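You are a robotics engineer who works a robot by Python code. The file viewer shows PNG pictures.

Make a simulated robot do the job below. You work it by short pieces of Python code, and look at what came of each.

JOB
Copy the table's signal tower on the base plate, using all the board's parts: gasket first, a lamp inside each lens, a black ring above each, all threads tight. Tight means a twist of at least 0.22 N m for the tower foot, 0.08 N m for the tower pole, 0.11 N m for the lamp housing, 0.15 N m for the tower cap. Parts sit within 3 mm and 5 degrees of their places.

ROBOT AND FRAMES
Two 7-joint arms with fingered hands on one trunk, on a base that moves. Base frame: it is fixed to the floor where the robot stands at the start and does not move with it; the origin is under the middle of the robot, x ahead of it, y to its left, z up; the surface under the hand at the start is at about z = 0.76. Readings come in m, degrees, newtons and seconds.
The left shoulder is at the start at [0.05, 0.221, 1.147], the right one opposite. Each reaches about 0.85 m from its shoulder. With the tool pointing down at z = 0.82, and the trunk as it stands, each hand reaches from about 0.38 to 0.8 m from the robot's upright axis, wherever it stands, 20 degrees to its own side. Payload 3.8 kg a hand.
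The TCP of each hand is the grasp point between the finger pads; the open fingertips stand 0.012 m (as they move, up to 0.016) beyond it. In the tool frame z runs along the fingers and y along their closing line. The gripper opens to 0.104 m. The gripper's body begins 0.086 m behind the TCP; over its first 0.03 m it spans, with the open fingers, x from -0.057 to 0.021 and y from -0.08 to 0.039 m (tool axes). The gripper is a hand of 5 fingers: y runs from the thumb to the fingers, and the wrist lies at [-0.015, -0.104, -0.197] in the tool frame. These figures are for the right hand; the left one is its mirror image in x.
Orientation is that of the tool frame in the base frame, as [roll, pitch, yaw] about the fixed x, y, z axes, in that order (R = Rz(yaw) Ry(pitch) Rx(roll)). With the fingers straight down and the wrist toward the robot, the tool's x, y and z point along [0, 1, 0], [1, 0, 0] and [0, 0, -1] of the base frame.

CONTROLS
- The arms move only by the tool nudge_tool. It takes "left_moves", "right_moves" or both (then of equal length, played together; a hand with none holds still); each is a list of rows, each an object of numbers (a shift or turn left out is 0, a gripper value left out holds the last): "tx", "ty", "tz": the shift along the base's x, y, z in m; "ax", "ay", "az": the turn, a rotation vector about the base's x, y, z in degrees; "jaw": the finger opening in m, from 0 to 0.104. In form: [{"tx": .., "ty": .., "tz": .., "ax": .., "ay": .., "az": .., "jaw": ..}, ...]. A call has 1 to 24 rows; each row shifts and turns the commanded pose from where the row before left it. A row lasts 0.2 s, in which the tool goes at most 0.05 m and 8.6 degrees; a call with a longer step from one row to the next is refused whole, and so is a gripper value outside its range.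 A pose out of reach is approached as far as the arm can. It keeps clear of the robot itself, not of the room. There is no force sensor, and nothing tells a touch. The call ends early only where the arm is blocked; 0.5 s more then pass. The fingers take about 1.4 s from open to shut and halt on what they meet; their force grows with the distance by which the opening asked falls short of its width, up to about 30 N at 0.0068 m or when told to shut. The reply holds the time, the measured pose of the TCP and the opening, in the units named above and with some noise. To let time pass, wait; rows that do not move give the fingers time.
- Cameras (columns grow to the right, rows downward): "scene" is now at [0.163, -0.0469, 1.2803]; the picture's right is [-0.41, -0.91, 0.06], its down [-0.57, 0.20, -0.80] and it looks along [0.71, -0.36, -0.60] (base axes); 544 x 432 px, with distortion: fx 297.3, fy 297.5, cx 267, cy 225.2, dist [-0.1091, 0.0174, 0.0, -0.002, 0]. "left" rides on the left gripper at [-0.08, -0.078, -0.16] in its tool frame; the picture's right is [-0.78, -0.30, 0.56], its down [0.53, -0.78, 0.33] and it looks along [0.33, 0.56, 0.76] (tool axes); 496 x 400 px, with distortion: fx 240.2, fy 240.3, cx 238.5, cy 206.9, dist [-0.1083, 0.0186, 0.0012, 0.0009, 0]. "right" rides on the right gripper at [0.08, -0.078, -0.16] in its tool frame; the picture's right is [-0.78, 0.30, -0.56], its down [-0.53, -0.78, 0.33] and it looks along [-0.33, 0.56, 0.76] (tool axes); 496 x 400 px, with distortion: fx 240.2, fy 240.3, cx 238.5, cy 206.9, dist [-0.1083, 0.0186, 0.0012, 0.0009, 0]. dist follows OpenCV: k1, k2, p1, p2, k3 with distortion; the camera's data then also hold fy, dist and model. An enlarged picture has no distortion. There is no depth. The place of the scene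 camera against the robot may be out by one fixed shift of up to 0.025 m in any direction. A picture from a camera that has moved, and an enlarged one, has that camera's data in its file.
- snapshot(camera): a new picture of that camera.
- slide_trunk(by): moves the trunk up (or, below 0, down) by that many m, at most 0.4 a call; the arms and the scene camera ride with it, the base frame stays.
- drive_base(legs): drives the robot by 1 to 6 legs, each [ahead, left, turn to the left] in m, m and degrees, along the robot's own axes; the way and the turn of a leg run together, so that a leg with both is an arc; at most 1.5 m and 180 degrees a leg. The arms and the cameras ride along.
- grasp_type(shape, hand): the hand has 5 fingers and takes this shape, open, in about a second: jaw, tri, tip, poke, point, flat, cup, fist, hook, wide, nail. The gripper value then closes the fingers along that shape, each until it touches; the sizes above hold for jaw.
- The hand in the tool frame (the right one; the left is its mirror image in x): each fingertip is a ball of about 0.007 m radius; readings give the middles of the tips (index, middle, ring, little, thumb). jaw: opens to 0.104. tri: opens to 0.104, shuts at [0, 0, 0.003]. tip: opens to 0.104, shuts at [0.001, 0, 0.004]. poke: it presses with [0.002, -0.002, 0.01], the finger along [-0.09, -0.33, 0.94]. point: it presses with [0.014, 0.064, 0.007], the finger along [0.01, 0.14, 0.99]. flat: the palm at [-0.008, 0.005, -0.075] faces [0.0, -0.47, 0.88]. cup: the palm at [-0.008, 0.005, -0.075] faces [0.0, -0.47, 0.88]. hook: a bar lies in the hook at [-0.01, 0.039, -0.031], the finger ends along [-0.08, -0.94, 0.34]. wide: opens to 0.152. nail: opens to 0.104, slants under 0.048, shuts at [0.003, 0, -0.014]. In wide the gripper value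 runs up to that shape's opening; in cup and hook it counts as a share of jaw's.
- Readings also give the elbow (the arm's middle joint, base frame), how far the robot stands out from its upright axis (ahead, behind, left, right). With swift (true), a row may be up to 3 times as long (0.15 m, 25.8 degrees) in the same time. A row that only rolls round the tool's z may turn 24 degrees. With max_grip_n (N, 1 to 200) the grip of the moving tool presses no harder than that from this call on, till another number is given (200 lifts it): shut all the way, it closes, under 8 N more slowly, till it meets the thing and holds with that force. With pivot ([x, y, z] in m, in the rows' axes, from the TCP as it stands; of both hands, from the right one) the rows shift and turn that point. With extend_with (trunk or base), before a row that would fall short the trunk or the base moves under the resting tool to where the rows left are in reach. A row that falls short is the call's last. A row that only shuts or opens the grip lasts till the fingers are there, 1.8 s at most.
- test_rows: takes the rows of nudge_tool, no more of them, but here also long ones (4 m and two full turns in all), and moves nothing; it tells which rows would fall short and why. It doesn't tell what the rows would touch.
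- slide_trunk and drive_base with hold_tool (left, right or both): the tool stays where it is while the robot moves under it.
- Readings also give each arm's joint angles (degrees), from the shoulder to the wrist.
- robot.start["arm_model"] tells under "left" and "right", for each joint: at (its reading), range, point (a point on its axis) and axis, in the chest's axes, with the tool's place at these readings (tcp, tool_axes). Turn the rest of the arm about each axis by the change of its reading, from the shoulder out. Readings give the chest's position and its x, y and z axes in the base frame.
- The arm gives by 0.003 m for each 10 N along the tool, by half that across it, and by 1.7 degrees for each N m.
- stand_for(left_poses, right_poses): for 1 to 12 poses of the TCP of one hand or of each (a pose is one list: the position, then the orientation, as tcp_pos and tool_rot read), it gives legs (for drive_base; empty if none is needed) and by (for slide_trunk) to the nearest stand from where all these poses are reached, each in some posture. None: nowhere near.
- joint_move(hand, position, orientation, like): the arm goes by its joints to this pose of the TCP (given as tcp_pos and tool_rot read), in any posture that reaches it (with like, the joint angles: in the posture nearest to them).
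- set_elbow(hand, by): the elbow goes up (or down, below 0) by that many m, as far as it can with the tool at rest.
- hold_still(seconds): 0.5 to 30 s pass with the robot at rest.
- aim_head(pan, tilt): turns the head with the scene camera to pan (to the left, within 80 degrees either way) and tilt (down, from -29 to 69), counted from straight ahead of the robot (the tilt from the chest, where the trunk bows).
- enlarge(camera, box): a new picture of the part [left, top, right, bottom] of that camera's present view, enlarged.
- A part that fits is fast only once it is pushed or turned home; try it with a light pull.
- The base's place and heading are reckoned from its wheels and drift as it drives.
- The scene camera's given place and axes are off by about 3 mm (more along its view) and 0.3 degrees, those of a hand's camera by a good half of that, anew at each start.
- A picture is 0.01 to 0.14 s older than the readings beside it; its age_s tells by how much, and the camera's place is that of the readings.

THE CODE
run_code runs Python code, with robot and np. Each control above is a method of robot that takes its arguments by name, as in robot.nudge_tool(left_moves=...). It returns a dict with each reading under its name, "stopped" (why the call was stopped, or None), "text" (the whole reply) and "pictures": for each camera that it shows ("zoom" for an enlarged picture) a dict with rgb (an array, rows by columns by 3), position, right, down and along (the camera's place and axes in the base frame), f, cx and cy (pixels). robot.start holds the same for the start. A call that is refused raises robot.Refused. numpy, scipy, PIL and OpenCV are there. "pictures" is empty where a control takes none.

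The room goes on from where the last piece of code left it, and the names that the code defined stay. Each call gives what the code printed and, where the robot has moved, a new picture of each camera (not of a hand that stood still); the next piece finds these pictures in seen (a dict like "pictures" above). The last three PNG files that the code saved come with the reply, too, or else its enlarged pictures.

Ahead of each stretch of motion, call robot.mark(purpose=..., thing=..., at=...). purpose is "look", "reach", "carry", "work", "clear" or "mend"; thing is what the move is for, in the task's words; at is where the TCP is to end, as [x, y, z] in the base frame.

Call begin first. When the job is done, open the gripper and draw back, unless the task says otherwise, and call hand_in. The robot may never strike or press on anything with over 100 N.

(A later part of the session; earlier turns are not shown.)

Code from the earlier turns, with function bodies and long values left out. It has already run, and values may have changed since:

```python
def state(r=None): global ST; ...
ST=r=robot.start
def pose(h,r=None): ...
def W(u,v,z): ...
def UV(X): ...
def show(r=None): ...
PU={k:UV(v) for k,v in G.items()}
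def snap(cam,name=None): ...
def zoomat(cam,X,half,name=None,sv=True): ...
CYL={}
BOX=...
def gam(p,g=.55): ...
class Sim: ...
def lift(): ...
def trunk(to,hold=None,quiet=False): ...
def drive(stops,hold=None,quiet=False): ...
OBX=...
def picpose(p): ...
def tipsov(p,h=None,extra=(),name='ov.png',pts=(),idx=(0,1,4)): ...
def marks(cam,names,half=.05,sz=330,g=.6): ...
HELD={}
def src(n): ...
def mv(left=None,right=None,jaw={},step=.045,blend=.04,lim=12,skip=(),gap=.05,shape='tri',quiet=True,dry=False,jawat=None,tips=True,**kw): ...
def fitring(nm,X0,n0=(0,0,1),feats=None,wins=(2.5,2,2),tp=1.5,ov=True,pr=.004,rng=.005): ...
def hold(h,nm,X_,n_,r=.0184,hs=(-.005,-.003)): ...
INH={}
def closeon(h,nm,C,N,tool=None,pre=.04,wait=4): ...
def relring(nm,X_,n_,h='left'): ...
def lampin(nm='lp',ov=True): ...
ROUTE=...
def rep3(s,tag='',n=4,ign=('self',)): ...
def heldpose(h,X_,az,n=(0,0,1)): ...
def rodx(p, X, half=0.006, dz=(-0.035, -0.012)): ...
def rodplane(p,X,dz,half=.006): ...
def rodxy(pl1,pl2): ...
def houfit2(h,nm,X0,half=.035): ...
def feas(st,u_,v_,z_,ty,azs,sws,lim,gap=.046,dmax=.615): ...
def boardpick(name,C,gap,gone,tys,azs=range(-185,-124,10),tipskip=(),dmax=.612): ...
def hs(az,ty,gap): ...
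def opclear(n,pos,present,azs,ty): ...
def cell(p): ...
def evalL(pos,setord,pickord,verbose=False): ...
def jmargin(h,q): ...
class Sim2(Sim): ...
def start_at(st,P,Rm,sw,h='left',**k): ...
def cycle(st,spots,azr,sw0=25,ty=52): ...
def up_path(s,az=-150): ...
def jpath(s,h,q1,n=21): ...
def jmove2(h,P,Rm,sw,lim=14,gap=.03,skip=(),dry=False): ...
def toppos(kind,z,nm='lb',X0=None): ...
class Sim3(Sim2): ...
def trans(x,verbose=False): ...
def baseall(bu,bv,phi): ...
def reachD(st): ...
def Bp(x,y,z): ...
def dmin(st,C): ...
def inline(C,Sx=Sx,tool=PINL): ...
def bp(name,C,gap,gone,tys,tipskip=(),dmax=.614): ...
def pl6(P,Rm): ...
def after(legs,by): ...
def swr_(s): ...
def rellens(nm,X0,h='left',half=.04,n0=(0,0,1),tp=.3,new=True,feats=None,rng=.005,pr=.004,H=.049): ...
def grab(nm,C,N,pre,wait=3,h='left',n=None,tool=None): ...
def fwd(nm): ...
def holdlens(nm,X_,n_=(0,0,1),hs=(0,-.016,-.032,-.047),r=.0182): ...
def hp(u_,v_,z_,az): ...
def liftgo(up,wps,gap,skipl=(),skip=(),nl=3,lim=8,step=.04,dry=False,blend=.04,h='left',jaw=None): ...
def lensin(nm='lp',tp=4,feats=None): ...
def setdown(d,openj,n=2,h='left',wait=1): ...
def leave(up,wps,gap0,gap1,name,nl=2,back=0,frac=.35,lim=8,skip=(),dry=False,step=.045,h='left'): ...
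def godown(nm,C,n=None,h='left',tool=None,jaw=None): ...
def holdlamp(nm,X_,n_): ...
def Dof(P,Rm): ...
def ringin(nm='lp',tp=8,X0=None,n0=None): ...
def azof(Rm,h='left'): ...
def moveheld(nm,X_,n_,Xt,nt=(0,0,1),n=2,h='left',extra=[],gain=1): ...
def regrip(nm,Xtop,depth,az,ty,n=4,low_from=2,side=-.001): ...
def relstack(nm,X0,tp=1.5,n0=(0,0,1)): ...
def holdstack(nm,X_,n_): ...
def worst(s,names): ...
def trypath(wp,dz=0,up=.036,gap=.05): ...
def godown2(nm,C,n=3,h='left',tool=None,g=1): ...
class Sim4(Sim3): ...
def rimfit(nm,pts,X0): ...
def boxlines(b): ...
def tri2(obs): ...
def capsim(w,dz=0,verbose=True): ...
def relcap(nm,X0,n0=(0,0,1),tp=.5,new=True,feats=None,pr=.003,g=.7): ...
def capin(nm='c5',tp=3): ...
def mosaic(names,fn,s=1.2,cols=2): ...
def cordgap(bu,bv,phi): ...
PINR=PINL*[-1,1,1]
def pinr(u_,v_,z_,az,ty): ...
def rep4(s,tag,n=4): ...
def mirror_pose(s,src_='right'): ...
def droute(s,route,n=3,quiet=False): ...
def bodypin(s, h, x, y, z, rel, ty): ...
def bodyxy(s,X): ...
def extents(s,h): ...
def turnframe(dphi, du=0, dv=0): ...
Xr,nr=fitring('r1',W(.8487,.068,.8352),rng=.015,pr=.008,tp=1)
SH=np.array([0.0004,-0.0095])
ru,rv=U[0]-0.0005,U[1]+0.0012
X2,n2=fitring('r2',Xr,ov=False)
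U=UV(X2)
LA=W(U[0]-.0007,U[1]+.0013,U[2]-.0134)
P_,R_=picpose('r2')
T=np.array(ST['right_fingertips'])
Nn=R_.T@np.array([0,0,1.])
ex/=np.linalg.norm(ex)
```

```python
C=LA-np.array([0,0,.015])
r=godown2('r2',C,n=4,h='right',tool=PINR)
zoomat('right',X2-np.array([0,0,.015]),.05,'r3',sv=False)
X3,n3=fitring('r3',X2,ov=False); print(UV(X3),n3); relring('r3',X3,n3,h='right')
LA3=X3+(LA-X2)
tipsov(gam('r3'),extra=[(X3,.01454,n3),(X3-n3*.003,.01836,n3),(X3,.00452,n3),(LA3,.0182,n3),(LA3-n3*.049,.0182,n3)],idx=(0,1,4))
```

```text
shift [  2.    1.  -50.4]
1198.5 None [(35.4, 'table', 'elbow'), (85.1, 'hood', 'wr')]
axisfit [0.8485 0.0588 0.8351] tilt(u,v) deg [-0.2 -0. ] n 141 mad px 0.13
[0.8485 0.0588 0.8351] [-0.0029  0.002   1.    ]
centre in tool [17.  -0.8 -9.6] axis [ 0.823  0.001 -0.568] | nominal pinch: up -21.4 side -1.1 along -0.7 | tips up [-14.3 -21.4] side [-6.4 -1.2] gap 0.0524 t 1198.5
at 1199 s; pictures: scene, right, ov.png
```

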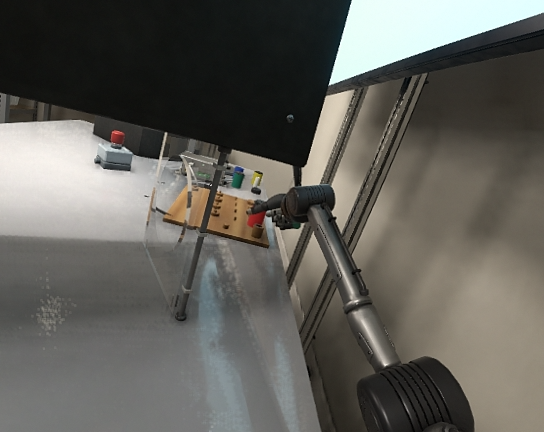

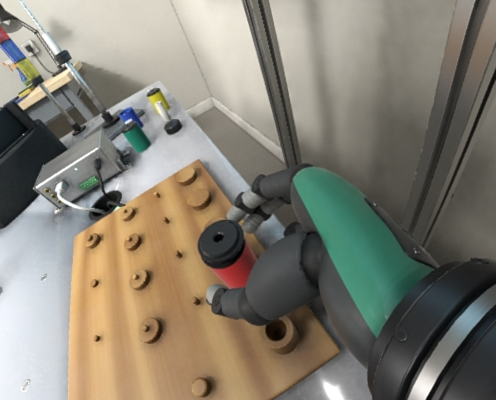

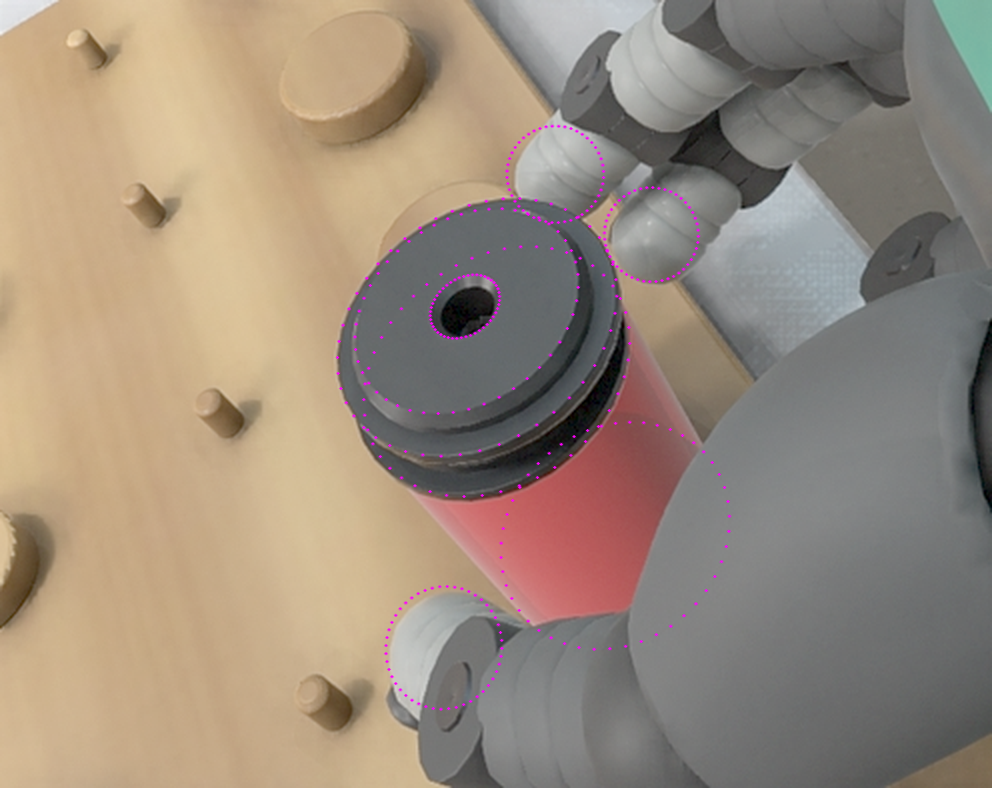

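```python
TRI=np.array([0,-.0002,.0035])
r=closeon('right','r3',LA3-np.array([0,0,.015]),2.5,tool=TRI,pre=.044,wait=3)
zoomat('right',X3-np.array([0,0,.015]),.05,'r4',sv=False)
X4,n4=fitring('r4',X3,ov=False,tp=3); print(UV(X4),n4); relring('r4',X4,n4,h='right')
tipsov(gam('r4'),extra=[(X4,.01454,n4),(X4-n4*.003,.01836,n4),(X4,.00452,n4)],idx=(0,1,4))
```

```text
shift [-0.1 -1.  -2.9]
1200.4 0.0328 [[0.008, 0.0219, 0.0039], [0.0004, -0.0257, 0.002], [-0.0093, 0.0212, 0.004]] None
axisfit [0.8519 0.0597 0.8361] tilt(u,v) deg [1.  0.4] n 142 mad px 0.15
[0.8519 0.0597 0.8361] [ 0.0106 -0.0151  0.9998]
centre in tool [ 18.9  -2.1 -12.2] axis [ 0.817 -0.019 -0.577] | nominal pinch: up -24.5 side -1.9 along 0.6 | tips up [-18.6 -22.8] side [-6.9 -0.9] gap 0.0328 t 1200.4
at 1200 s; pictures: scene, right, ov.png
```

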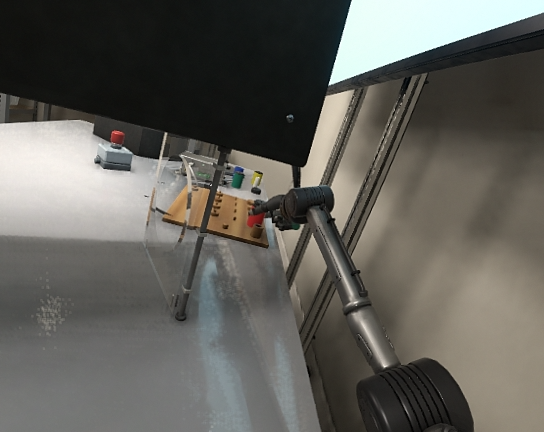

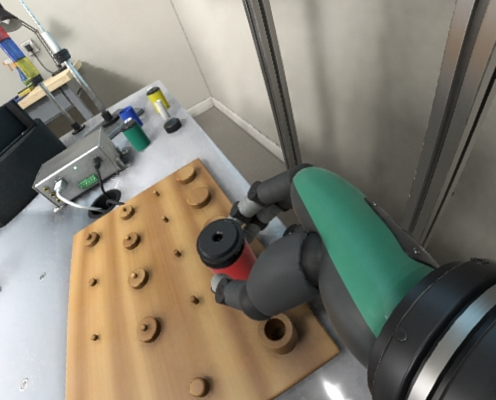

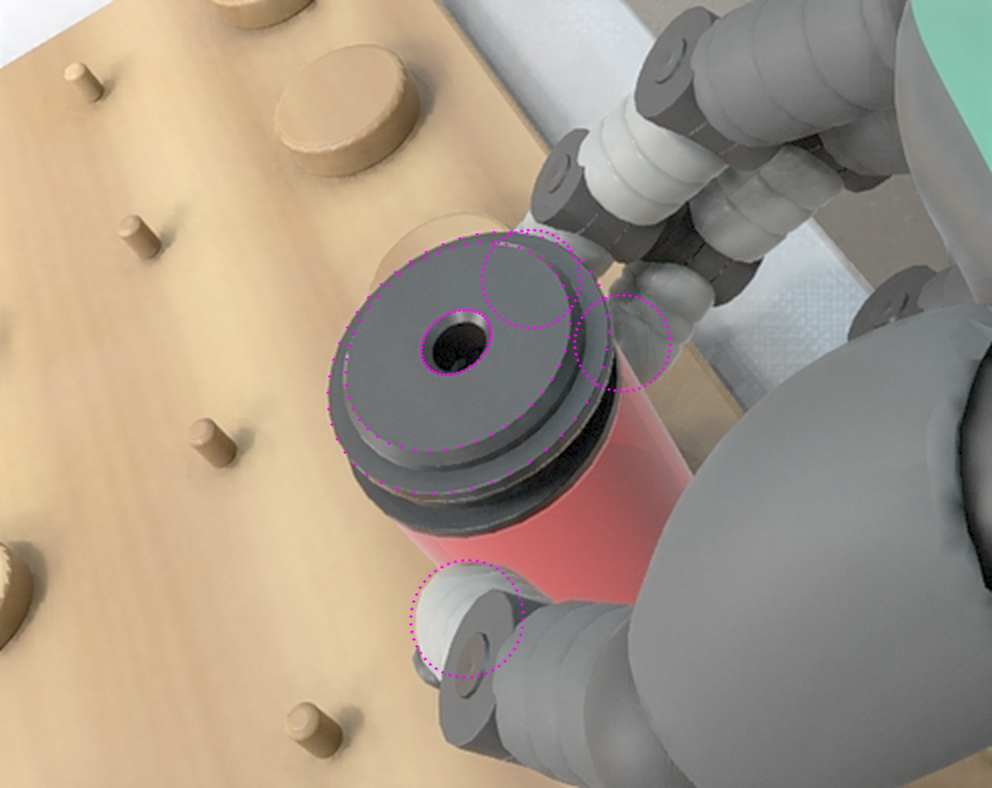

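```python
hold('right','r4',X4,np.array([0,0,1.]),r=.0185,hs=(-.004,-.02,-.04,-.0615))
SKR=('red','st1','st2','boss4')
P0,R0=pose('right')
for tgt in [(1.0,.035,.865,-16),(1.08,.03,.865,-12),(1.08,.03,.85,-5),(1.15,.03,.85,0),(1.15,.03,.80,0),(1.10,.04,.795,-5)]:
    s=Sim(held=HELD,gap=.034,shape='tri',skip=SKR)
    s.arms('up',right=[(P0+[0,0,.03],R0)]); s.worst={}
    s.arms('go',right=[(P0+[0,0,.055],R0),pinr(.96,.04,.865,-15,55),pinr(*tgt,55)]); rep3(s,str(tgt),5); print('    ',s.q['right'].round(0))
```

```text
(1.0, 0.035, 0.865, -16) err 0.0002 [(24.4, 'polesock', 'r', 'held'), (35.6, 'dash', 'r', 'wr'), (38.8, 'table', 'r', 'elbow'), (45.1, 'board', 'r', 'held'), (45.2, 'lpeg4', 'r', 'held')] self {'l': -24.9, 'r': 204.2} sw 8.4 38.1
     [ 72.  47.  -4. 104.  22. -84.  96.]
(1.08, 0.03, 0.865, -12) err 0.0002 [(2.9, 'dash', 'r', 'cam'), (24.4, 'polesock', 'r', 'held'), (39.1, 'table', 'r', 'elbow'), (46.0, 'lpeg4', 'r', 'held'), (46.1, 'board', 'r', 'held')] self {'l': -24.9, 'r': 204.3} sw 8.4 41.3
     [ 62.  49.   1. 123.  20. -96. 104.]
(1.08, 0.03, 0.85, -5) err 0.0002 [(-12.5, 'dash', 'r', 'cam'), (24.4, 'polesock', 'r', 'held'), (39.1, 'table', 'r', 'elbow'), (46.0, 'lpeg4', 'r', 'held'), (46.1, 'board', 'r', 'held')] self {'l': -24.9, 'r': 204.3} sw 8.4 42.7
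     [  63.   48.   -4.  123.   12. -101.  110.]
(1.15, 0.03, 0.85, 0) err 0.0002 [(-14.3, 'dash', 'r', 'cam'), (24.5, 'polesock', 'r', 'held'), (39.3, 'table', 'r', 'elbow'), (46.5, 'lpeg4', 'r', 'held'), (46.6, 'board', 'r', 'held')] self {'l': -24.9, 'r': 149.3} sw 8.4 46.8
     [  62.   49.   -6.  136.    9. -115.  117.]
(1.15, 0.03, 0.8, 0) err 0.0002 [(-15.0, 'dash', 'r', 'cam'), (4.0, 'table', 'r', 'held'), (24.5, 'polesock', 'r', 'held'), (46.5, 'lpeg4', 'r', 'held'), (46.6, 'board', 'r', 'held')] self {'l': -24.9, 'r': 147.5} sw 8.4 46.1
     [  50.   47.   -4.  138.    3. -109.  119.]
(1.1, 0.04, 0.795, -5) err 0.0002 [(-18.3, 'dash', 'r', 'cam'), (-1.0, 'table', 'r', 'held'), (24.4, 'polesock', 'r', 'held'), (46.0, 'lpeg4', 'r', 'held'), (46.1, 'board', 'r', 'held')] self {'l': -24.9, 'r': 198.3} sw 8.4 44.6
     [ 51.  47.  -3. 129.   7. -97. 115.]
at 1200 s; pictures: none, as the robot has not moved
```

```python
robot.mark(purpose='carry',thing='red lens with two black rings',at=[float(x) for x in W(.985,.035,.865)])
def redin(nm='rp',tp=8):
    P_,R_=picpose(snap('right')); X0=P_+R_@INH['right'][0]; n0=R_@INH['right'][1]
    zoomat('right',X0-n0*.012,.045,nm,sv=False); X_,n_=fitring(nm,X0,n0=n0,ov=False,tp=tp); relring(nm,X_,n_,h='right')
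    P_,R_=picpose(nm); INH['right']=(R_.T@(X_-P_),R_.T@n_); N_=INH['right'][1]; print('  ty in hand %.1f'%np.degrees(np.arctan2(N_[0],-N_[2])),'world tilt %.1f'%np.degrees(np.arccos(n_[2])))
    tipsov(gam(nm),extra=[(X_,.01454,n_),(X_-n_*.003,.01836,n_),(X_,.00452,n_),(X_-n_*.0624,.0182,n_)],idx=(0,1,4)); return X_,n_
r=liftgo(.021,[(P0+[0,0,.058],R0),pinr(.985,.035,.865,-16,55)],.034,skipl=SKR,skip=SKR,h='right',nl=3,step=.035,blend=.025)
X5,n5=redin()
```

```text
rows 10 lift [(1.4, 'board', 'held'), (13.9, 'table', 'held')] go [(26.2, 'polesock', 'held'), (37.0, 'table', 'elbow'), (37.6, 'board', 'held')] err 0.0001 q [ 74.  47.  -6. 100.  21. -82.  95.] jm 33.0 sw 37.4 
   [0.9851 0.0322 0.8658] q [73.7, 46.1, -5.6, 100.6, 20.6, -82.0, 95.0] gap 0.0293 (37.2, 0.218) [(36.5, 'dash', 'wr'), (74.7, 'table', 'shoulder')] 1202.8
axisfit [0.988  0.0362 0.8925] tilt(u,v) deg [2.2 0.6] n 134 mad px 0.13
centre in tool [ 18.3  -2.9 -11.7] axis [ 0.807 -0.034 -0.59 ] | nominal pinch: up -23.8 side -1.4 along 1.4 | tips up [-16.9 -23.8] side [-7.4 -1. ] gap 0.0293 t 1202.8
  ty in hand 53.8 world tilt 2.3
at 1203 s; pictures: scene, right, ov.png
```

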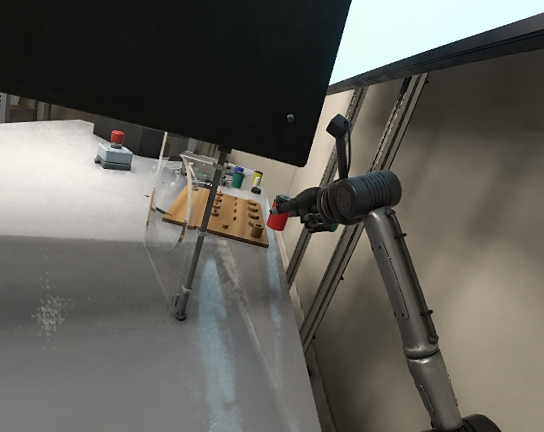

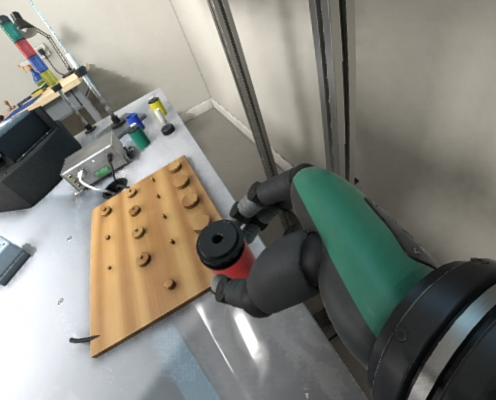

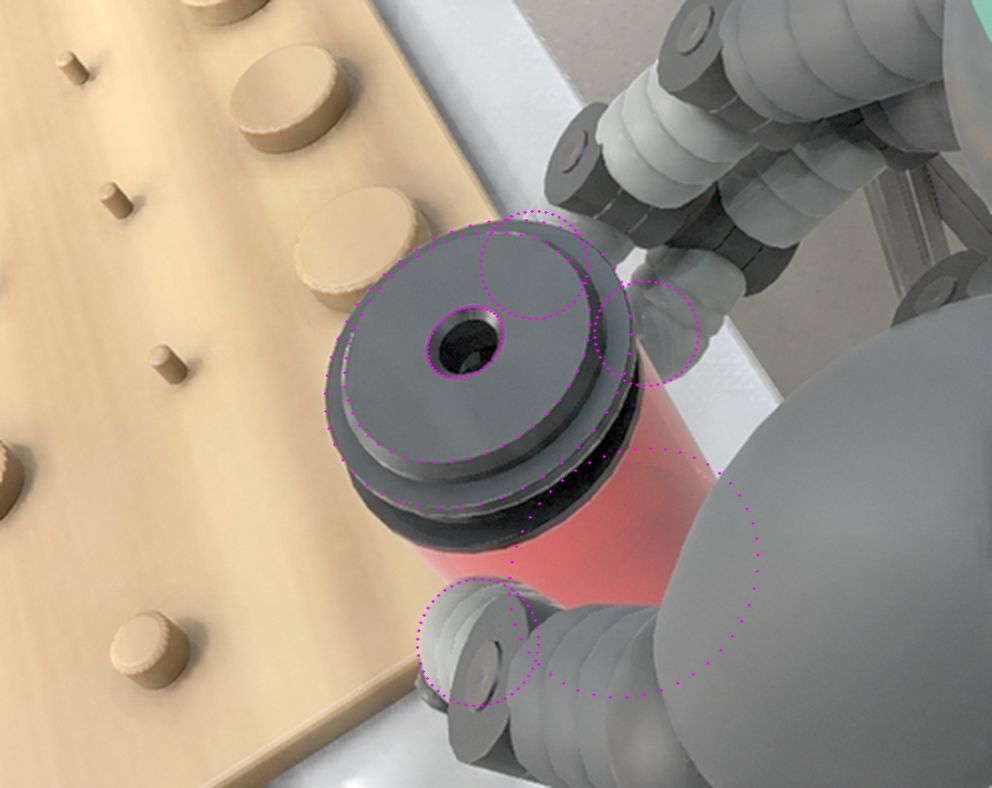

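```python
SKR=('red','st1','st2')
for k in SKR: CYL.pop(k,None)
print(np.array(ST['right_fingertips'])[[0,1,4]])
for via in [[(1.08,-.03,.875,-20,55)],[(1.08,-.03,.875,-20,55),(1.15,-.04,.875,-20,55)]]:
    s=Sim(held=HELD,gap=.034,shape='tri')
    s.arms('go',right=[pinr(*w) for w in via]); rep4(s,'out',4); print('   ',s.q['right'].round(0))
    for L in (-.15,-.08,0,.08):
        s.trunk('t',L,hold=('right',)); rep4(s,'trunk %.2f'%L,3); print('   ',s.q['right'].round(0))
```

```text
[[ 0.0097  0.0206  0.0038]
 [-0.0093  0.0212  0.004 ]
 [-0.0009 -0.0261  0.0037]]
out err 0.0000 [(44.7, 'dash', 'r', 'wr'), (64.5, 'polesock', 'r', 'held'), (65.3, 'table', 'r', 'held'), (66.4, 'board', 'r', 'held')] self {'l': -24.9, 'r': 233.7} sw 8.2 35.9 L [1.69 0.36 0.27] [-23.  -4.   4. 106.  10. -12.  20.] R [ 1.08 -0.03  0.88]
    [ 50.  52.  22. 122.  35. -89.  90.]
trunk -0.15 err 0.0001 [(77.1, 'cab', '', 'base'), (80.5, 'dash', 'r', 'cam'), (80.5, 'table', 'r', 'held')] self {'l': -4.7, 'r': 204.2} sw 6.6 34.3 L [1.69 0.36 0.34] [-24.   2.  -0.  99. -10. -13.  45.] R [ 1.08 -0.03  0.88]
    [ 33.  42.  19. 119.  24. -76.  88.]
trunk -0.08 err 0.0000 [(77.1, 'cab', '', 'base'), (80.5, 'dash', 'r', 'cam'), (80.5, 'table', 'r', 'held')] self {'l': 3.2, 'r': 172.2} sw 4.9 32.3 L [1.69 0.36 0.41] [-24.   2.  -1.  93.  -9. -14.  45.] R [ 1.08 -0.03  0.88]
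    [ 22.  35.  14. 109.  16. -62.  88.]
trunk 0.00 err 0.0001 [(77.1, 'cab', '', 'base'), (80.5, 'dash', 'r', 'cam'), (80.5, 'table', 'r', 'held')] self {'l': 4.4, 'r': 143.7} sw 4.6 29.5 L [1.69 0.36 0.49] [-24.   2.  -1.  88.  -9. -15.  45.] R [ 1.08 -0.03  0.88]
    [ 17.  29.   9.  96.  10. -48.  88.]
trunk 0.08 err 0.0001 [(77.1, 'cab', '', 'base'), (80.5, 'dash', 'r', 'cam'), (80.6, 'table', 'r', 'held')] self {'l': 5.4, 'r': 120.6} sw 4.5 26.4 L [1.69 0.36 0.57] [-25.   2.  -1.  85.  -9. -16.  45.] R [ 1.08 -0.03  0.88]
    [ 15.  25.   6.  80.   4. -34.  88.]
out err 0.0000 [(45.1, 'dash', 'r', 'wr'), (65.2, 'polesock', 'r', 'held'), (65.4, 'table', 'r', 'held'), (66.9, 'board', 'r', 'held')] self {'l': -24.9, 'r': 217.4} sw 8.2 31.6 L [1.69 0.36 0.27] [-23.  -4.   4. 106.  10. -12.  20.] R [ 1.15 -0.04  0.88]
    [ 42.  47.  34. 136.  37. -98.  90.]
trunk -0.15 err 0.0001 [(77.1, 'cab', '', 'base'), (83.0, 'table', 'r', 'held'), (91.1, 'screen', 'r', 'cam')] self {'l': -4.7, 'r': 175.9} sw 6.6 29.7 L [1.69 0.36 0.34] [-24.   2.  -0.  99. -10. -13.  45.] R [ 1.15 -0.04  0.88]
    [ 23.  35.  29. 134.  24. -83.  86.]
trunk -0.08 err 0.0000 [(77.1, 'cab', '', 'base'), (83.0, 'table', 'r', 'held'), (91.1, 'screen', 'r', 'cam')] self {'l': 3.2, 'r': 137.6} sw 4.9 27.1 L [1.69 0.36 0.41] [-24.   2.  -1.  93.  -9. -14.  45.] R [ 1.15 -0.04  0.88]
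    [ 11.  27.  22. 125.  15. -67.  84.]
trunk 0.00 err 0.0001 [(77.1, 'cab', '', 'base'), (83.0, 'table', 'r', 'held'), (83.1, 'screen', 'r', 'shoulder')] self {'l': 4.4, 'r': 108.8} sw 4.6 23.9 L [1.69 0.36 0.49] [-24.   2.  -1.  88.  -9. -15.  45.] R [ 1.15 -0.04  0.88]
    [  4.  21.  17. 112.   8. -52.  83.]
trunk 0.08 err 0.0001 [(77.1, 'cab', '', 'base'), (83.0, 'table', 'r', 'held'), (89.2, 'screen', 'r', 'shoulder')] self {'l': 5.4, 'r': 87.8} sw 4.5 20.8 L [1.69 0.36 0.57] [-25.   2.  -1.  85.  -9. -16.  45.] R [ 1.15 -0.04  0.88]
    [  2.  17.  14.  98.   3. -38.  83.]
at 1203 s; pictures: none, as the robot has not moved
```

```python
robot.mark(purpose='carry',thing='red lens with two black rings',at=[float(x) for x in W(1.10,-.03,.875)])
r=mv(right=[pinr(1.10,-.03,.875,-20,54)],gap=.034,shape='tri',lim=10,step=.04)
r=trunk(-.08,hold='right',quiet=True); print(r['stopped'],r['time'],lift())
X5,n5=redin()
```

```text
rows 5 clear [(43.0, 'dash', 'r', 'wr'), (64.8, 'polesock', 'r', 'held'), (65.0, 'table', 'r', 'held')] err 0.0000 
   right [ 1.1019 -0.0337  0.8763] q [47.0, 51.0, 24.8, 125.9, 35.5, -91.3, 90.9] swivel (36.0, 0.261) [(74.7, 'table', 'shoulder'), (110.3, 'wall', 'elbow')]
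None 1207.1 -0.07999999999999999
axisfit [ 1.1027 -0.0292  0.899 ] tilt(u,v) deg [1.1 0.1] n 138 mad px 0.13
centre in tool [ 18.5  -2.5 -11.9] axis [ 0.805 -0.019 -0.592] | nominal pinch: up -24.1 side -1.5 along 1.0 | tips up [-17.6 -23.7] side [-8.2 -0.5] gap 0.0303 t 1207.1
  ty in hand 53.7 world tilt 1.1
at 1207 s; pictures: scene, right, left, ov.png
```

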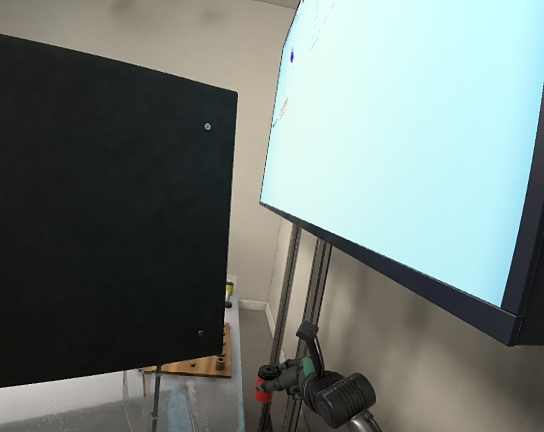

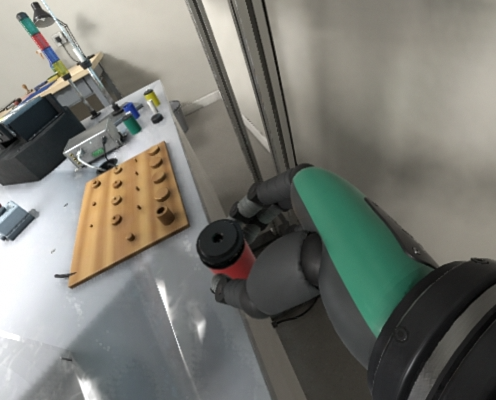

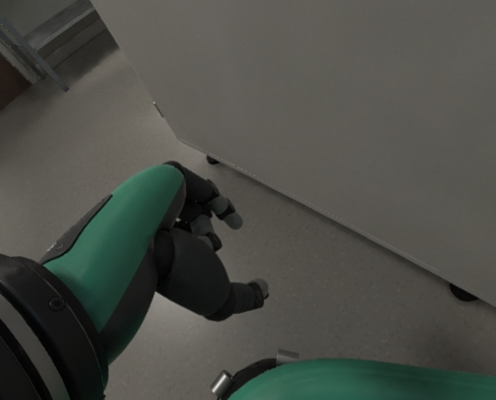

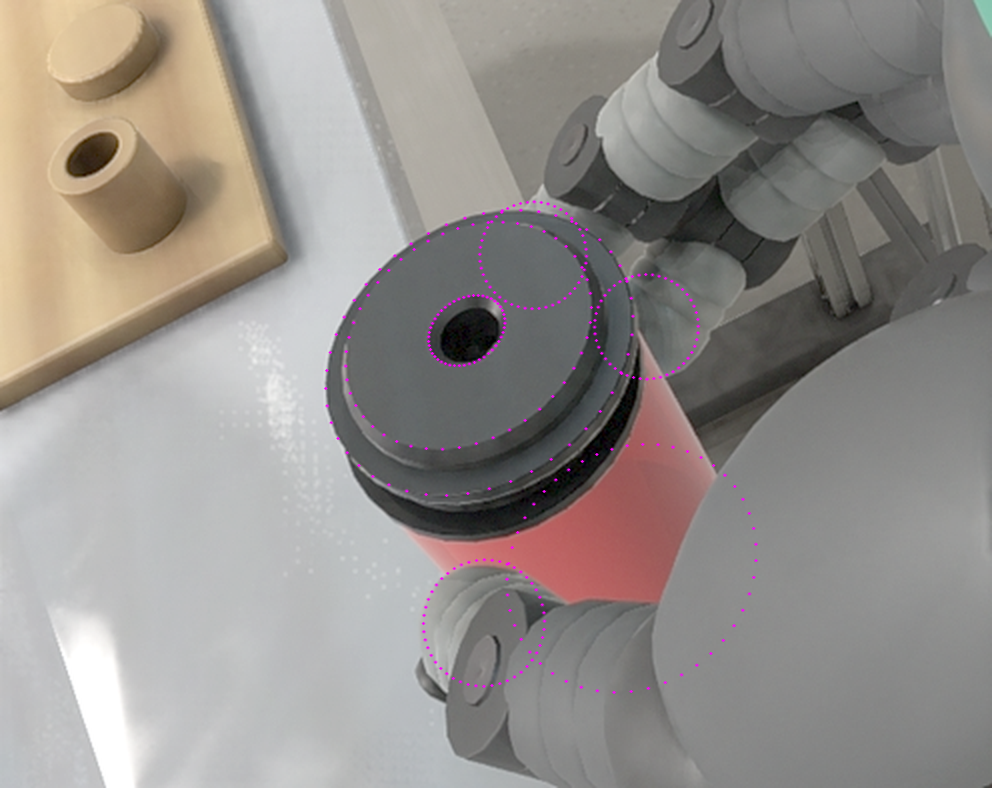

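```python
print(ROUTE)
s=Sim(held=HELD,gap=.034,shape='tri')
s.trunk('t',.08,hold=('right',)); rep4(s,'trunk',3)
TP=bodypin(s,'right',.40,-.14,.85,162,54); print(UV(TP[0]))
s.arms('go',right=[pinr(1.30,-.02,.87,-30,54),TP]); rep4(s,'travel',4); print(s.q['right'].round(0)); print(extents(s) if 'extents' in globals() else '')
BACK=[(1.94,0.09,175),(1.96,0.20,-140),(1.92,0.46,-100),(1.89,0.95,-90),(1.78,1.33,-48),(1.45,1.50,0),(0.3,1.54,0),(-0.16,1.54,-45),(-0.353,1.25,-90),(-0.356,0.40,-90)]
droute(s,BACK)
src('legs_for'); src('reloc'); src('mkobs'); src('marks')
```

```text
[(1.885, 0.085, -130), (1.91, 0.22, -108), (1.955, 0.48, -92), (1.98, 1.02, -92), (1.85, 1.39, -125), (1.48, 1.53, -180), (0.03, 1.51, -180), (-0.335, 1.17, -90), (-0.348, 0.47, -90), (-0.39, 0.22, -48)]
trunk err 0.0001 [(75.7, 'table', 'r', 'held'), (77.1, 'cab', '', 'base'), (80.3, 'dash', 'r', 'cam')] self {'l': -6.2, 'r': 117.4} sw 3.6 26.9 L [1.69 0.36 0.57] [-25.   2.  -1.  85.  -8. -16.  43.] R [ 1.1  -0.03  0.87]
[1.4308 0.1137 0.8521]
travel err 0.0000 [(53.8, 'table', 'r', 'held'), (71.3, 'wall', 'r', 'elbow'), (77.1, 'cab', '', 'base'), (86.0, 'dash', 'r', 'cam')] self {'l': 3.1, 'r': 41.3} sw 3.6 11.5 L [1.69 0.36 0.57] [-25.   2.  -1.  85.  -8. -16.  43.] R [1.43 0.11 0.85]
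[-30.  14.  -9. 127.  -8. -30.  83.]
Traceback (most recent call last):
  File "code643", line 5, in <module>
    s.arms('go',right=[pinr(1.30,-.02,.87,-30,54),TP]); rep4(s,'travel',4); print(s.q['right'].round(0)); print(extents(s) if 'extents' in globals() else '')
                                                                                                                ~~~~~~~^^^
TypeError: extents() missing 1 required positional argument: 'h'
at 1207 s; pictures: none, as the robot has not moved
```

```python
print(extents(s,'right'),extents(s,'left'))
BACK=[(1.94,0.09,175),(1.96,0.20,-140),(1.92,0.46,-100),(1.89,0.95,-90),(1.78,1.33,-48),(1.45,1.50,0),(0.3,1.54,0),(-0.16,1.54,-45),(-0.353,1.25,-90),(-0.356,0.40,-90)]
droute(s,BACK)
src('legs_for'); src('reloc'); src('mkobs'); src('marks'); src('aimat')
```

```text
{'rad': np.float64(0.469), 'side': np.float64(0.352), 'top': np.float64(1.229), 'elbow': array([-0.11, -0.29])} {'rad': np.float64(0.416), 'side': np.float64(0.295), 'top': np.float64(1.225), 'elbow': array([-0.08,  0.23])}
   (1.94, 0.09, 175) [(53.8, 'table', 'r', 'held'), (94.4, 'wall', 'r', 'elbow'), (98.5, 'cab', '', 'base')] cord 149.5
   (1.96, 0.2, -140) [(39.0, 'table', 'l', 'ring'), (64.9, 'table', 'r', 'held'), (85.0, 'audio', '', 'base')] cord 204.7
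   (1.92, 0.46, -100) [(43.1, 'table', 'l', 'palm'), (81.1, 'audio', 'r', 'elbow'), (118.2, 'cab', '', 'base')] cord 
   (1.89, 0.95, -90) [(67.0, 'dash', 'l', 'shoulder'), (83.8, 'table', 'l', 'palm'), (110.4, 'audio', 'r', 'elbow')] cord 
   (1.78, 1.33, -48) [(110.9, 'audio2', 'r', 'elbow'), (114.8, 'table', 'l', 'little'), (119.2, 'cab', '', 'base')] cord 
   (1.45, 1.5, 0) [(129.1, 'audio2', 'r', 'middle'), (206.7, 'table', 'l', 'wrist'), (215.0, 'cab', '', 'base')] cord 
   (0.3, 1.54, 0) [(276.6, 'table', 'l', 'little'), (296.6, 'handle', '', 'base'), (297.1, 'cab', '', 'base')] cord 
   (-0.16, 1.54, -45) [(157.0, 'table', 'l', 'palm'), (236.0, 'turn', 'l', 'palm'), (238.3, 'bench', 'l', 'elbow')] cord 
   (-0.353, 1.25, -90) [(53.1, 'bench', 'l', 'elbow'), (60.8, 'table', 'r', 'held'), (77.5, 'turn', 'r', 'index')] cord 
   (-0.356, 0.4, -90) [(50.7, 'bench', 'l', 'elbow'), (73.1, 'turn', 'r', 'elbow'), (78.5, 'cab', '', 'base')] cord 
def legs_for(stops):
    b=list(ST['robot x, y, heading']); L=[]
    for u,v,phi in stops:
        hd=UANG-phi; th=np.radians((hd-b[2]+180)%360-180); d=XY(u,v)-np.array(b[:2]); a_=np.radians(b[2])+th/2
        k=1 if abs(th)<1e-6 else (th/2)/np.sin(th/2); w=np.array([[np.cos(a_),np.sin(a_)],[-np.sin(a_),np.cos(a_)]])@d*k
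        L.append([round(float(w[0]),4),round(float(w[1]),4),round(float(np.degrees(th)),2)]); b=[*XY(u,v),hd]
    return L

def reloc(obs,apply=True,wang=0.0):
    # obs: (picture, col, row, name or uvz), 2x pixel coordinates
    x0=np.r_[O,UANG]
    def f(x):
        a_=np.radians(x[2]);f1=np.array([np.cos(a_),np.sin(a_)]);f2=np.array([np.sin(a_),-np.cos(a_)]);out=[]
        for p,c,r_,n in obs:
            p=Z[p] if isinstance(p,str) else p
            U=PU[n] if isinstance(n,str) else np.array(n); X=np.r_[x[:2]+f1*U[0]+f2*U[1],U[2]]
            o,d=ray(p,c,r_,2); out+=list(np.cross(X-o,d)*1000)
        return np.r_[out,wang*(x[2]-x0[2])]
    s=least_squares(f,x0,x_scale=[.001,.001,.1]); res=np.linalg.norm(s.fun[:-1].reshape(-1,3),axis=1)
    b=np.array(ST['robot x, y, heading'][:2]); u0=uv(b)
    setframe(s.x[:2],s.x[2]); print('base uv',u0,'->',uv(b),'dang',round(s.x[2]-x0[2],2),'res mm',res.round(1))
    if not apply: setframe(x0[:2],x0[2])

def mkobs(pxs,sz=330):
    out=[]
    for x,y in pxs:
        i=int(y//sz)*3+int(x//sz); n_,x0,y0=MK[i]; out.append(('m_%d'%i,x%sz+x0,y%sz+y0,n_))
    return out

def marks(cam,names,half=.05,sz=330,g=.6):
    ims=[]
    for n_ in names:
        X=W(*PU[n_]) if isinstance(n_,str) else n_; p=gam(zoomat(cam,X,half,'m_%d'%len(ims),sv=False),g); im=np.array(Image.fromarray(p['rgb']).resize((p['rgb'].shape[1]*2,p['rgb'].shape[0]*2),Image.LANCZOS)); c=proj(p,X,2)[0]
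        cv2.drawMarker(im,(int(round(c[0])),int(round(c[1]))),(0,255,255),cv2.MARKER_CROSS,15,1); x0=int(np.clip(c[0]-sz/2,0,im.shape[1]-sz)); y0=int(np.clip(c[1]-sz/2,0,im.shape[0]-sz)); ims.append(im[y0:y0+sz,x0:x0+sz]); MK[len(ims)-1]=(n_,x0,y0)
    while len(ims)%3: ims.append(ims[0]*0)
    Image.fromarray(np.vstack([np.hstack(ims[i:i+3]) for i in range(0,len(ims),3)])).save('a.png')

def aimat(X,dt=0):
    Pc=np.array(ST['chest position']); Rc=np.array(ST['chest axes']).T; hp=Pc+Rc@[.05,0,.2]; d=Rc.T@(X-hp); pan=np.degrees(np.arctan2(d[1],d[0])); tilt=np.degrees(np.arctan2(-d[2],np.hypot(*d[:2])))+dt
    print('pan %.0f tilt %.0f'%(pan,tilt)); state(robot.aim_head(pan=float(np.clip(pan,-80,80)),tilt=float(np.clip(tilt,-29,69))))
at 1207 s; pictures: none, as the robot has not moved
```

```python
robot.mark(purpose='carry',thing='red lens with two black rings',at=[float(x) for x in W(1.431,.114,.852)])
r=trunk(.08,hold='right',quiet=True); print(r['stopped'],r['time'],lift())
s=Sim(); TP=bodypin(s,'right',.40,-.14,.855,162,53.7)
r=mv(right=[pinr(1.30,-.02,.87,-30,53.7),TP],gap=.034,shape='tri',lim=15,step=.04)
X5,n5=redin(); show()
```

```text
None 1210.2 0.08000000000000002
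rows 12 clear [(58.7, 'table', 'r', 'held'), (70.6, 'wall', 'r', 'elbow'), (86.2, 'dash', 'r', 'cam')] err 0.0000 
   right [1.431  0.1131 0.8611] q [-30.4, 13.6, -8.4, 128.6, -7.3, -32.0, 81.5] swivel (11.2, 0.264) [(92.4, 'wall', 'elbow'), (103.8, 'screen', 'shoulder')]
axisfit [1.4324 0.1139 0.8862] tilt(u,v) deg [ 1.3 -0.6] n 133 mad px 0.16
centre in tool [ 18.3  -2.4 -12. ] axis [ 0.795 -0.017 -0.606] | nominal pinch: up -24.0 side -1.2 along 0.9 | tips up [-17.5 -23.6] side [-8.1 -0.2] gap 0.0303 t 1213.2
  ty in hand 52.7 world tilt 1.4
left uvz [1.6862 0.363  0.5751] rot [-179.4, 20.2, -64.6] gap 0.0461 q [-24.2, -6.7, 7.5, 84.9, 9.5, -16.1, 16.1] elbow [2.0128 0.163  0.9601]
right uvz [1.431  0.1131 0.8611] rot [179.6, -53.5, -132.5] gap 0.0303 q [-30.4, 13.6, -8.4, 128.6, -7.3, -32.0, 81.5] elbow [ 1.7988 -0.2641  0.9791]
t 1213.2 base uv [1.8484 0.0397] hd 177.3 chest [2.0493, -0.8016, 1.2345] pitch 3.6 trunk [-0.305, 0.151] out [0.433, 0.391, 0.333, 0.35] stopped None
at 1213 s; pictures: scene, right, left, ov.png
```

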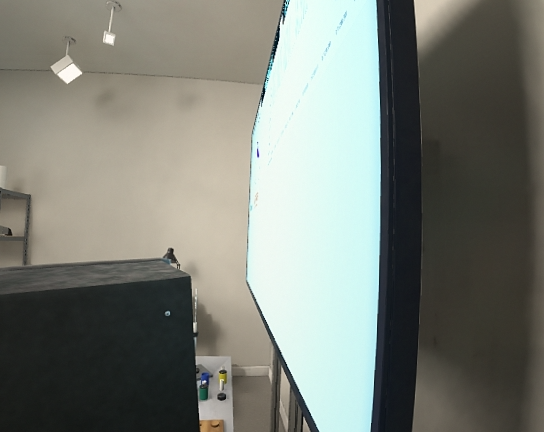

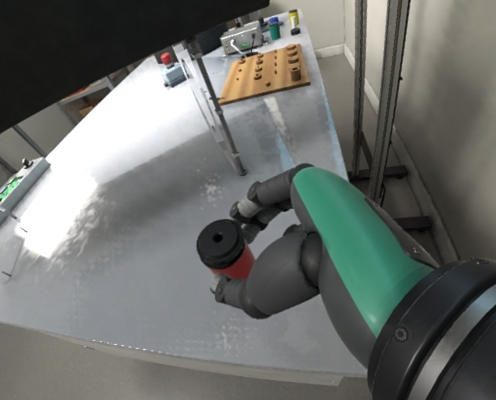

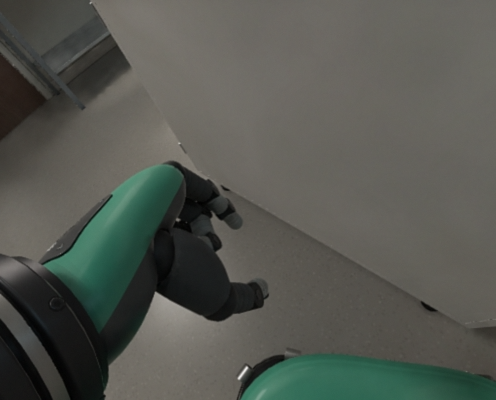

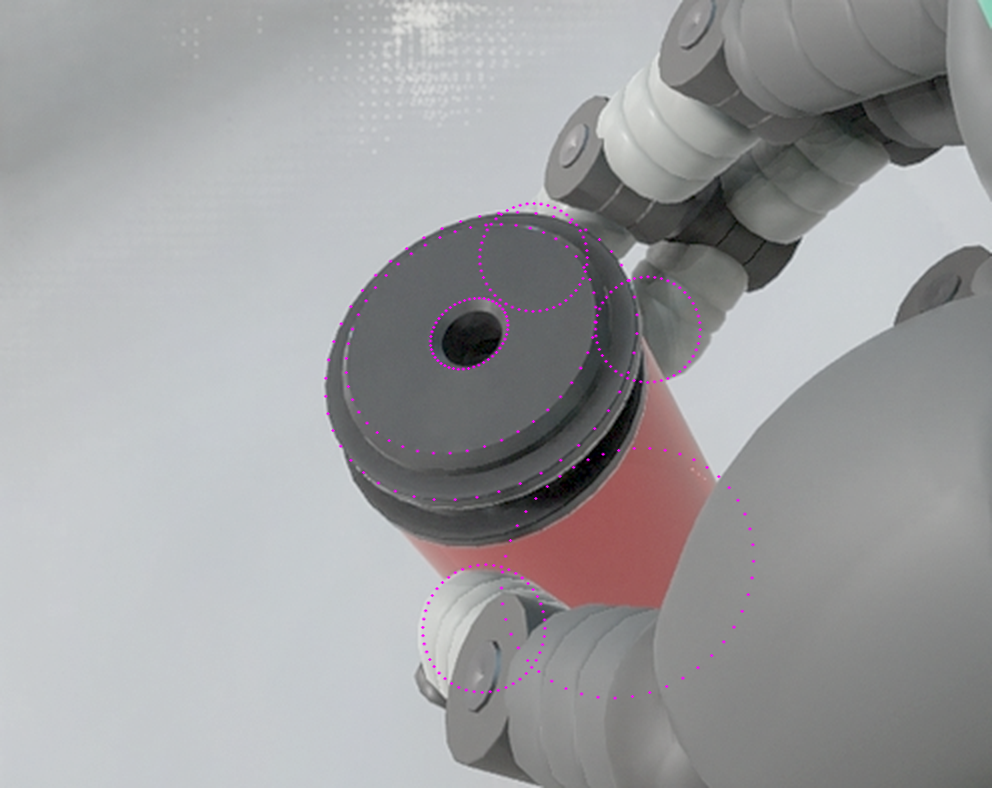

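```python
robot.mark(purpose='carry',thing='red lens with two black rings',at=[float(x) for x in W(0.10,0.10,.80)])
state(robot.aim_head(pan=25,tilt=35))
r=drive([(1.94,0.09,175),(1.96,0.20,-140)])
X5,n5=redin(); show()
```

```text
stance [   0.079    1.963    0.196 -141.167] t 1218.7 None
axisfit [ 1.7407 -0.1642  0.885 ] tilt(u,v) deg [1.4 0.8] n 135 mad px 0.13
centre in tool [ 18.3  -2.2 -12. ] axis [ 0.793 -0.017 -0.61 ] | nominal pinch: up -24.0 side -1.1 along 0.7 | tips up [-17.5 -23.6] side [-8.  -0.1] gap 0.0303 t 1218.7
  ty in hand 52.4 world tilt 1.6
left uvz [1.6022 0.1635 0.5741] rot [-179.4, 20.2, -133.3] gap 0.0461 q [-24.3, -6.7, 7.5, 84.9, 9.5, -16.1, 16.0] elbow [1.9079 0.3978 0.9601]
right uvz [ 1.7424 -0.1661  0.8607] rot [179.7, -53.6, 158.8] gap 0.0303 q [-30.4, 13.6, -8.4, 128.5, -7.3, -31.9, 81.6] elbow [2.2274 0.044  0.9786]
t 1218.7 base uv [1.9634 0.1962] hd 108.7 chest [2.0528, -1.0075, 1.2343] pitch 3.6 trunk [-0.305, 0.152] out [0.434, 0.348, 0.327, 0.346] stopped None
at 1219 s; pictures: scene, right, left, ov.png
```

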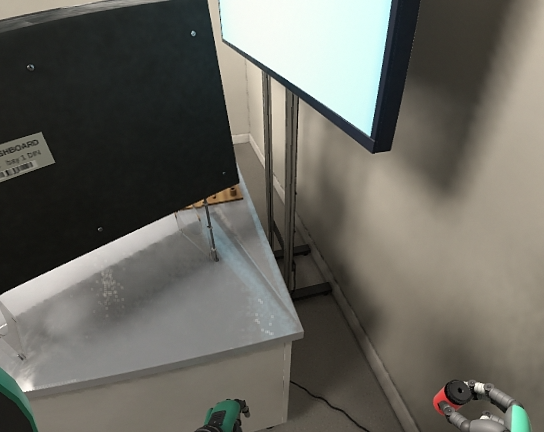

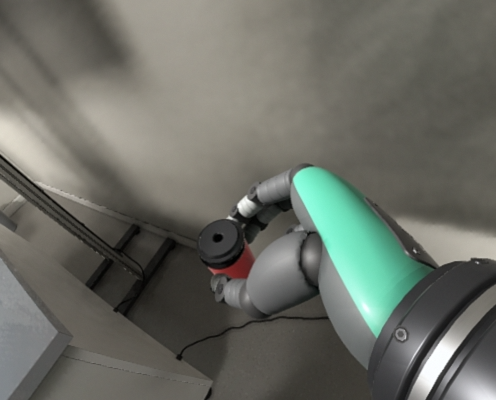

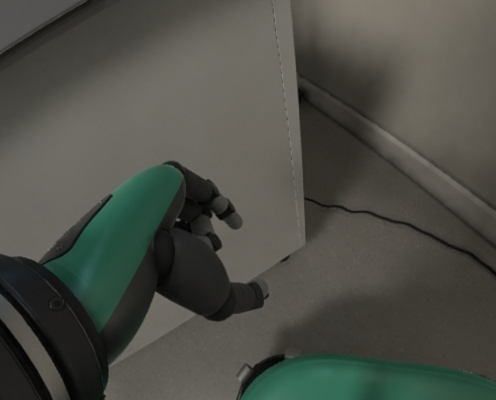

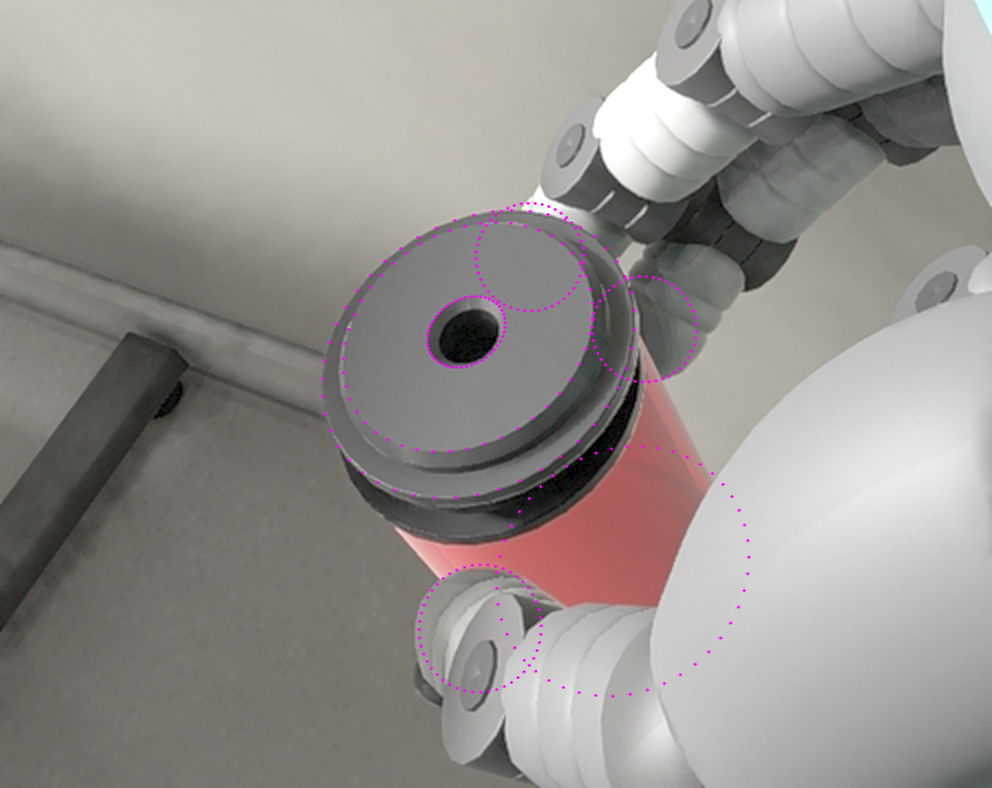

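```python
print({k:np.round(v,3).tolist() for k,v in PU.items()})
marks('scene',['fcorner'],half=.06)
```

```text
{'stud': [0.244, 0.186, 0.784], 'gasket': [0.679, 0.228, 0.785], 'foot': [0.754, 0.228, 0.801], 'poletop': [0.913, 0.069, 0.948], 'rodtop': [0.918, 0.134, 1.011], 'cap': [0.616, 0.32, 0.781], 'gasketpeg': [0.682, 0.227, 0.784], 'ring1': [0.672, 0.166, 0.788], 'ring2': [0.731, 0.167, 0.788], 'ring3': [0.791, 0.167, 0.788], 'ring4': [0.852, 0.166, 0.788], 'brass': [0.826, 0.226, 0.783], 'lamp1': [0.67, 0.117, 0.816], 'lamp2': [0.73, 0.117, 0.816], 'lamp3': [0.789, 0.118, 0.817], 'lamp4': [0.85, 0.118, 0.817], 'blue': [0.669, 0.068, 0.823], 'green': [0.729, 0.068, 0.824], 'yellow': [0.789, 0.068, 0.823], 'red': [0.847, 0.069, 0.824], 'housing': [0.918, 0.134, 0.798], 'bcorner_far': [0.944, 0.266, 0.772], 'tcorner': [0.0, 0.0, 0.76], 'model': [0.059, 0.321, 0.765], 'pc1': [0.26, 0.091, 0.772], 'pc2': [0.329, 0.211, 0.774], 'pc3': [0.211, 0.281, 0.773], 'pc4': [0.142, 0.161, 0.771], 'pole': [0.913, 0.069, 0.948], 'tcorner2': [0.0, 0.94, 0.76], 'boss': [0.235, 0.186, 0.808], 'fcorner': [1.5, 0.0, 0.76], 'ptop': [0.235, 0.186, 0.964], 'tc3': [1.502, 0.94, 0.76], 'estop': [0.654, 0.489, 0.859], 'stick': [1.29, 0.888, 0.851], 'rodtip': [0.234, 0.186, 1.192], 'redtop': [0.849, 0.068, 0.835]}
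at 1219 s; pictures: a.png
```

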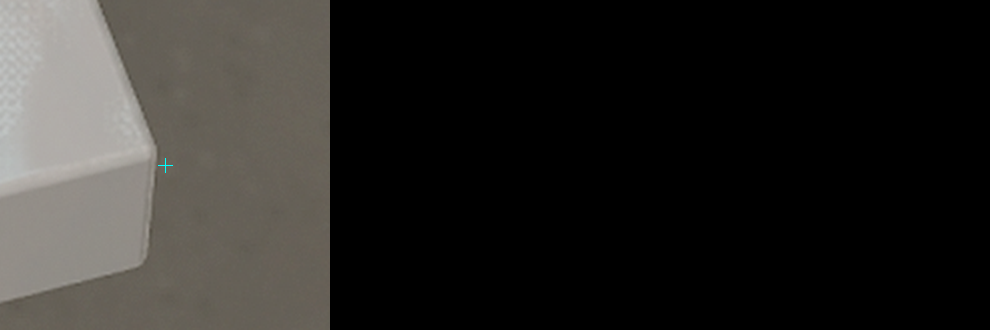

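```python
r=drive([(1.925,0.46,-100),(1.89,0.95,-90)])
X5,n5=redin()
marks('scene',['fcorner'],half=.08)
```

```text
stance [  0.079   1.887   0.971 -89.167] t 1223.8 None
axisfit [2.0358 0.5742 0.8852] tilt(u,v) deg [0.3 1.4] n 141 mad px 0.13
centre in tool [ 18.4  -2.1 -12.1] axis [ 0.792 -0.012 -0.611] | nominal pinch: up -24.0 side -1.1 along 0.6 | tips up [-18.  -23.8] side [-6.7 -0.1] gap 0.0303 t 1223.8
  ty in hand 52.4 world tilt 1.4
at 1224 s; pictures: scene, right, left, ov.png, a.png
```

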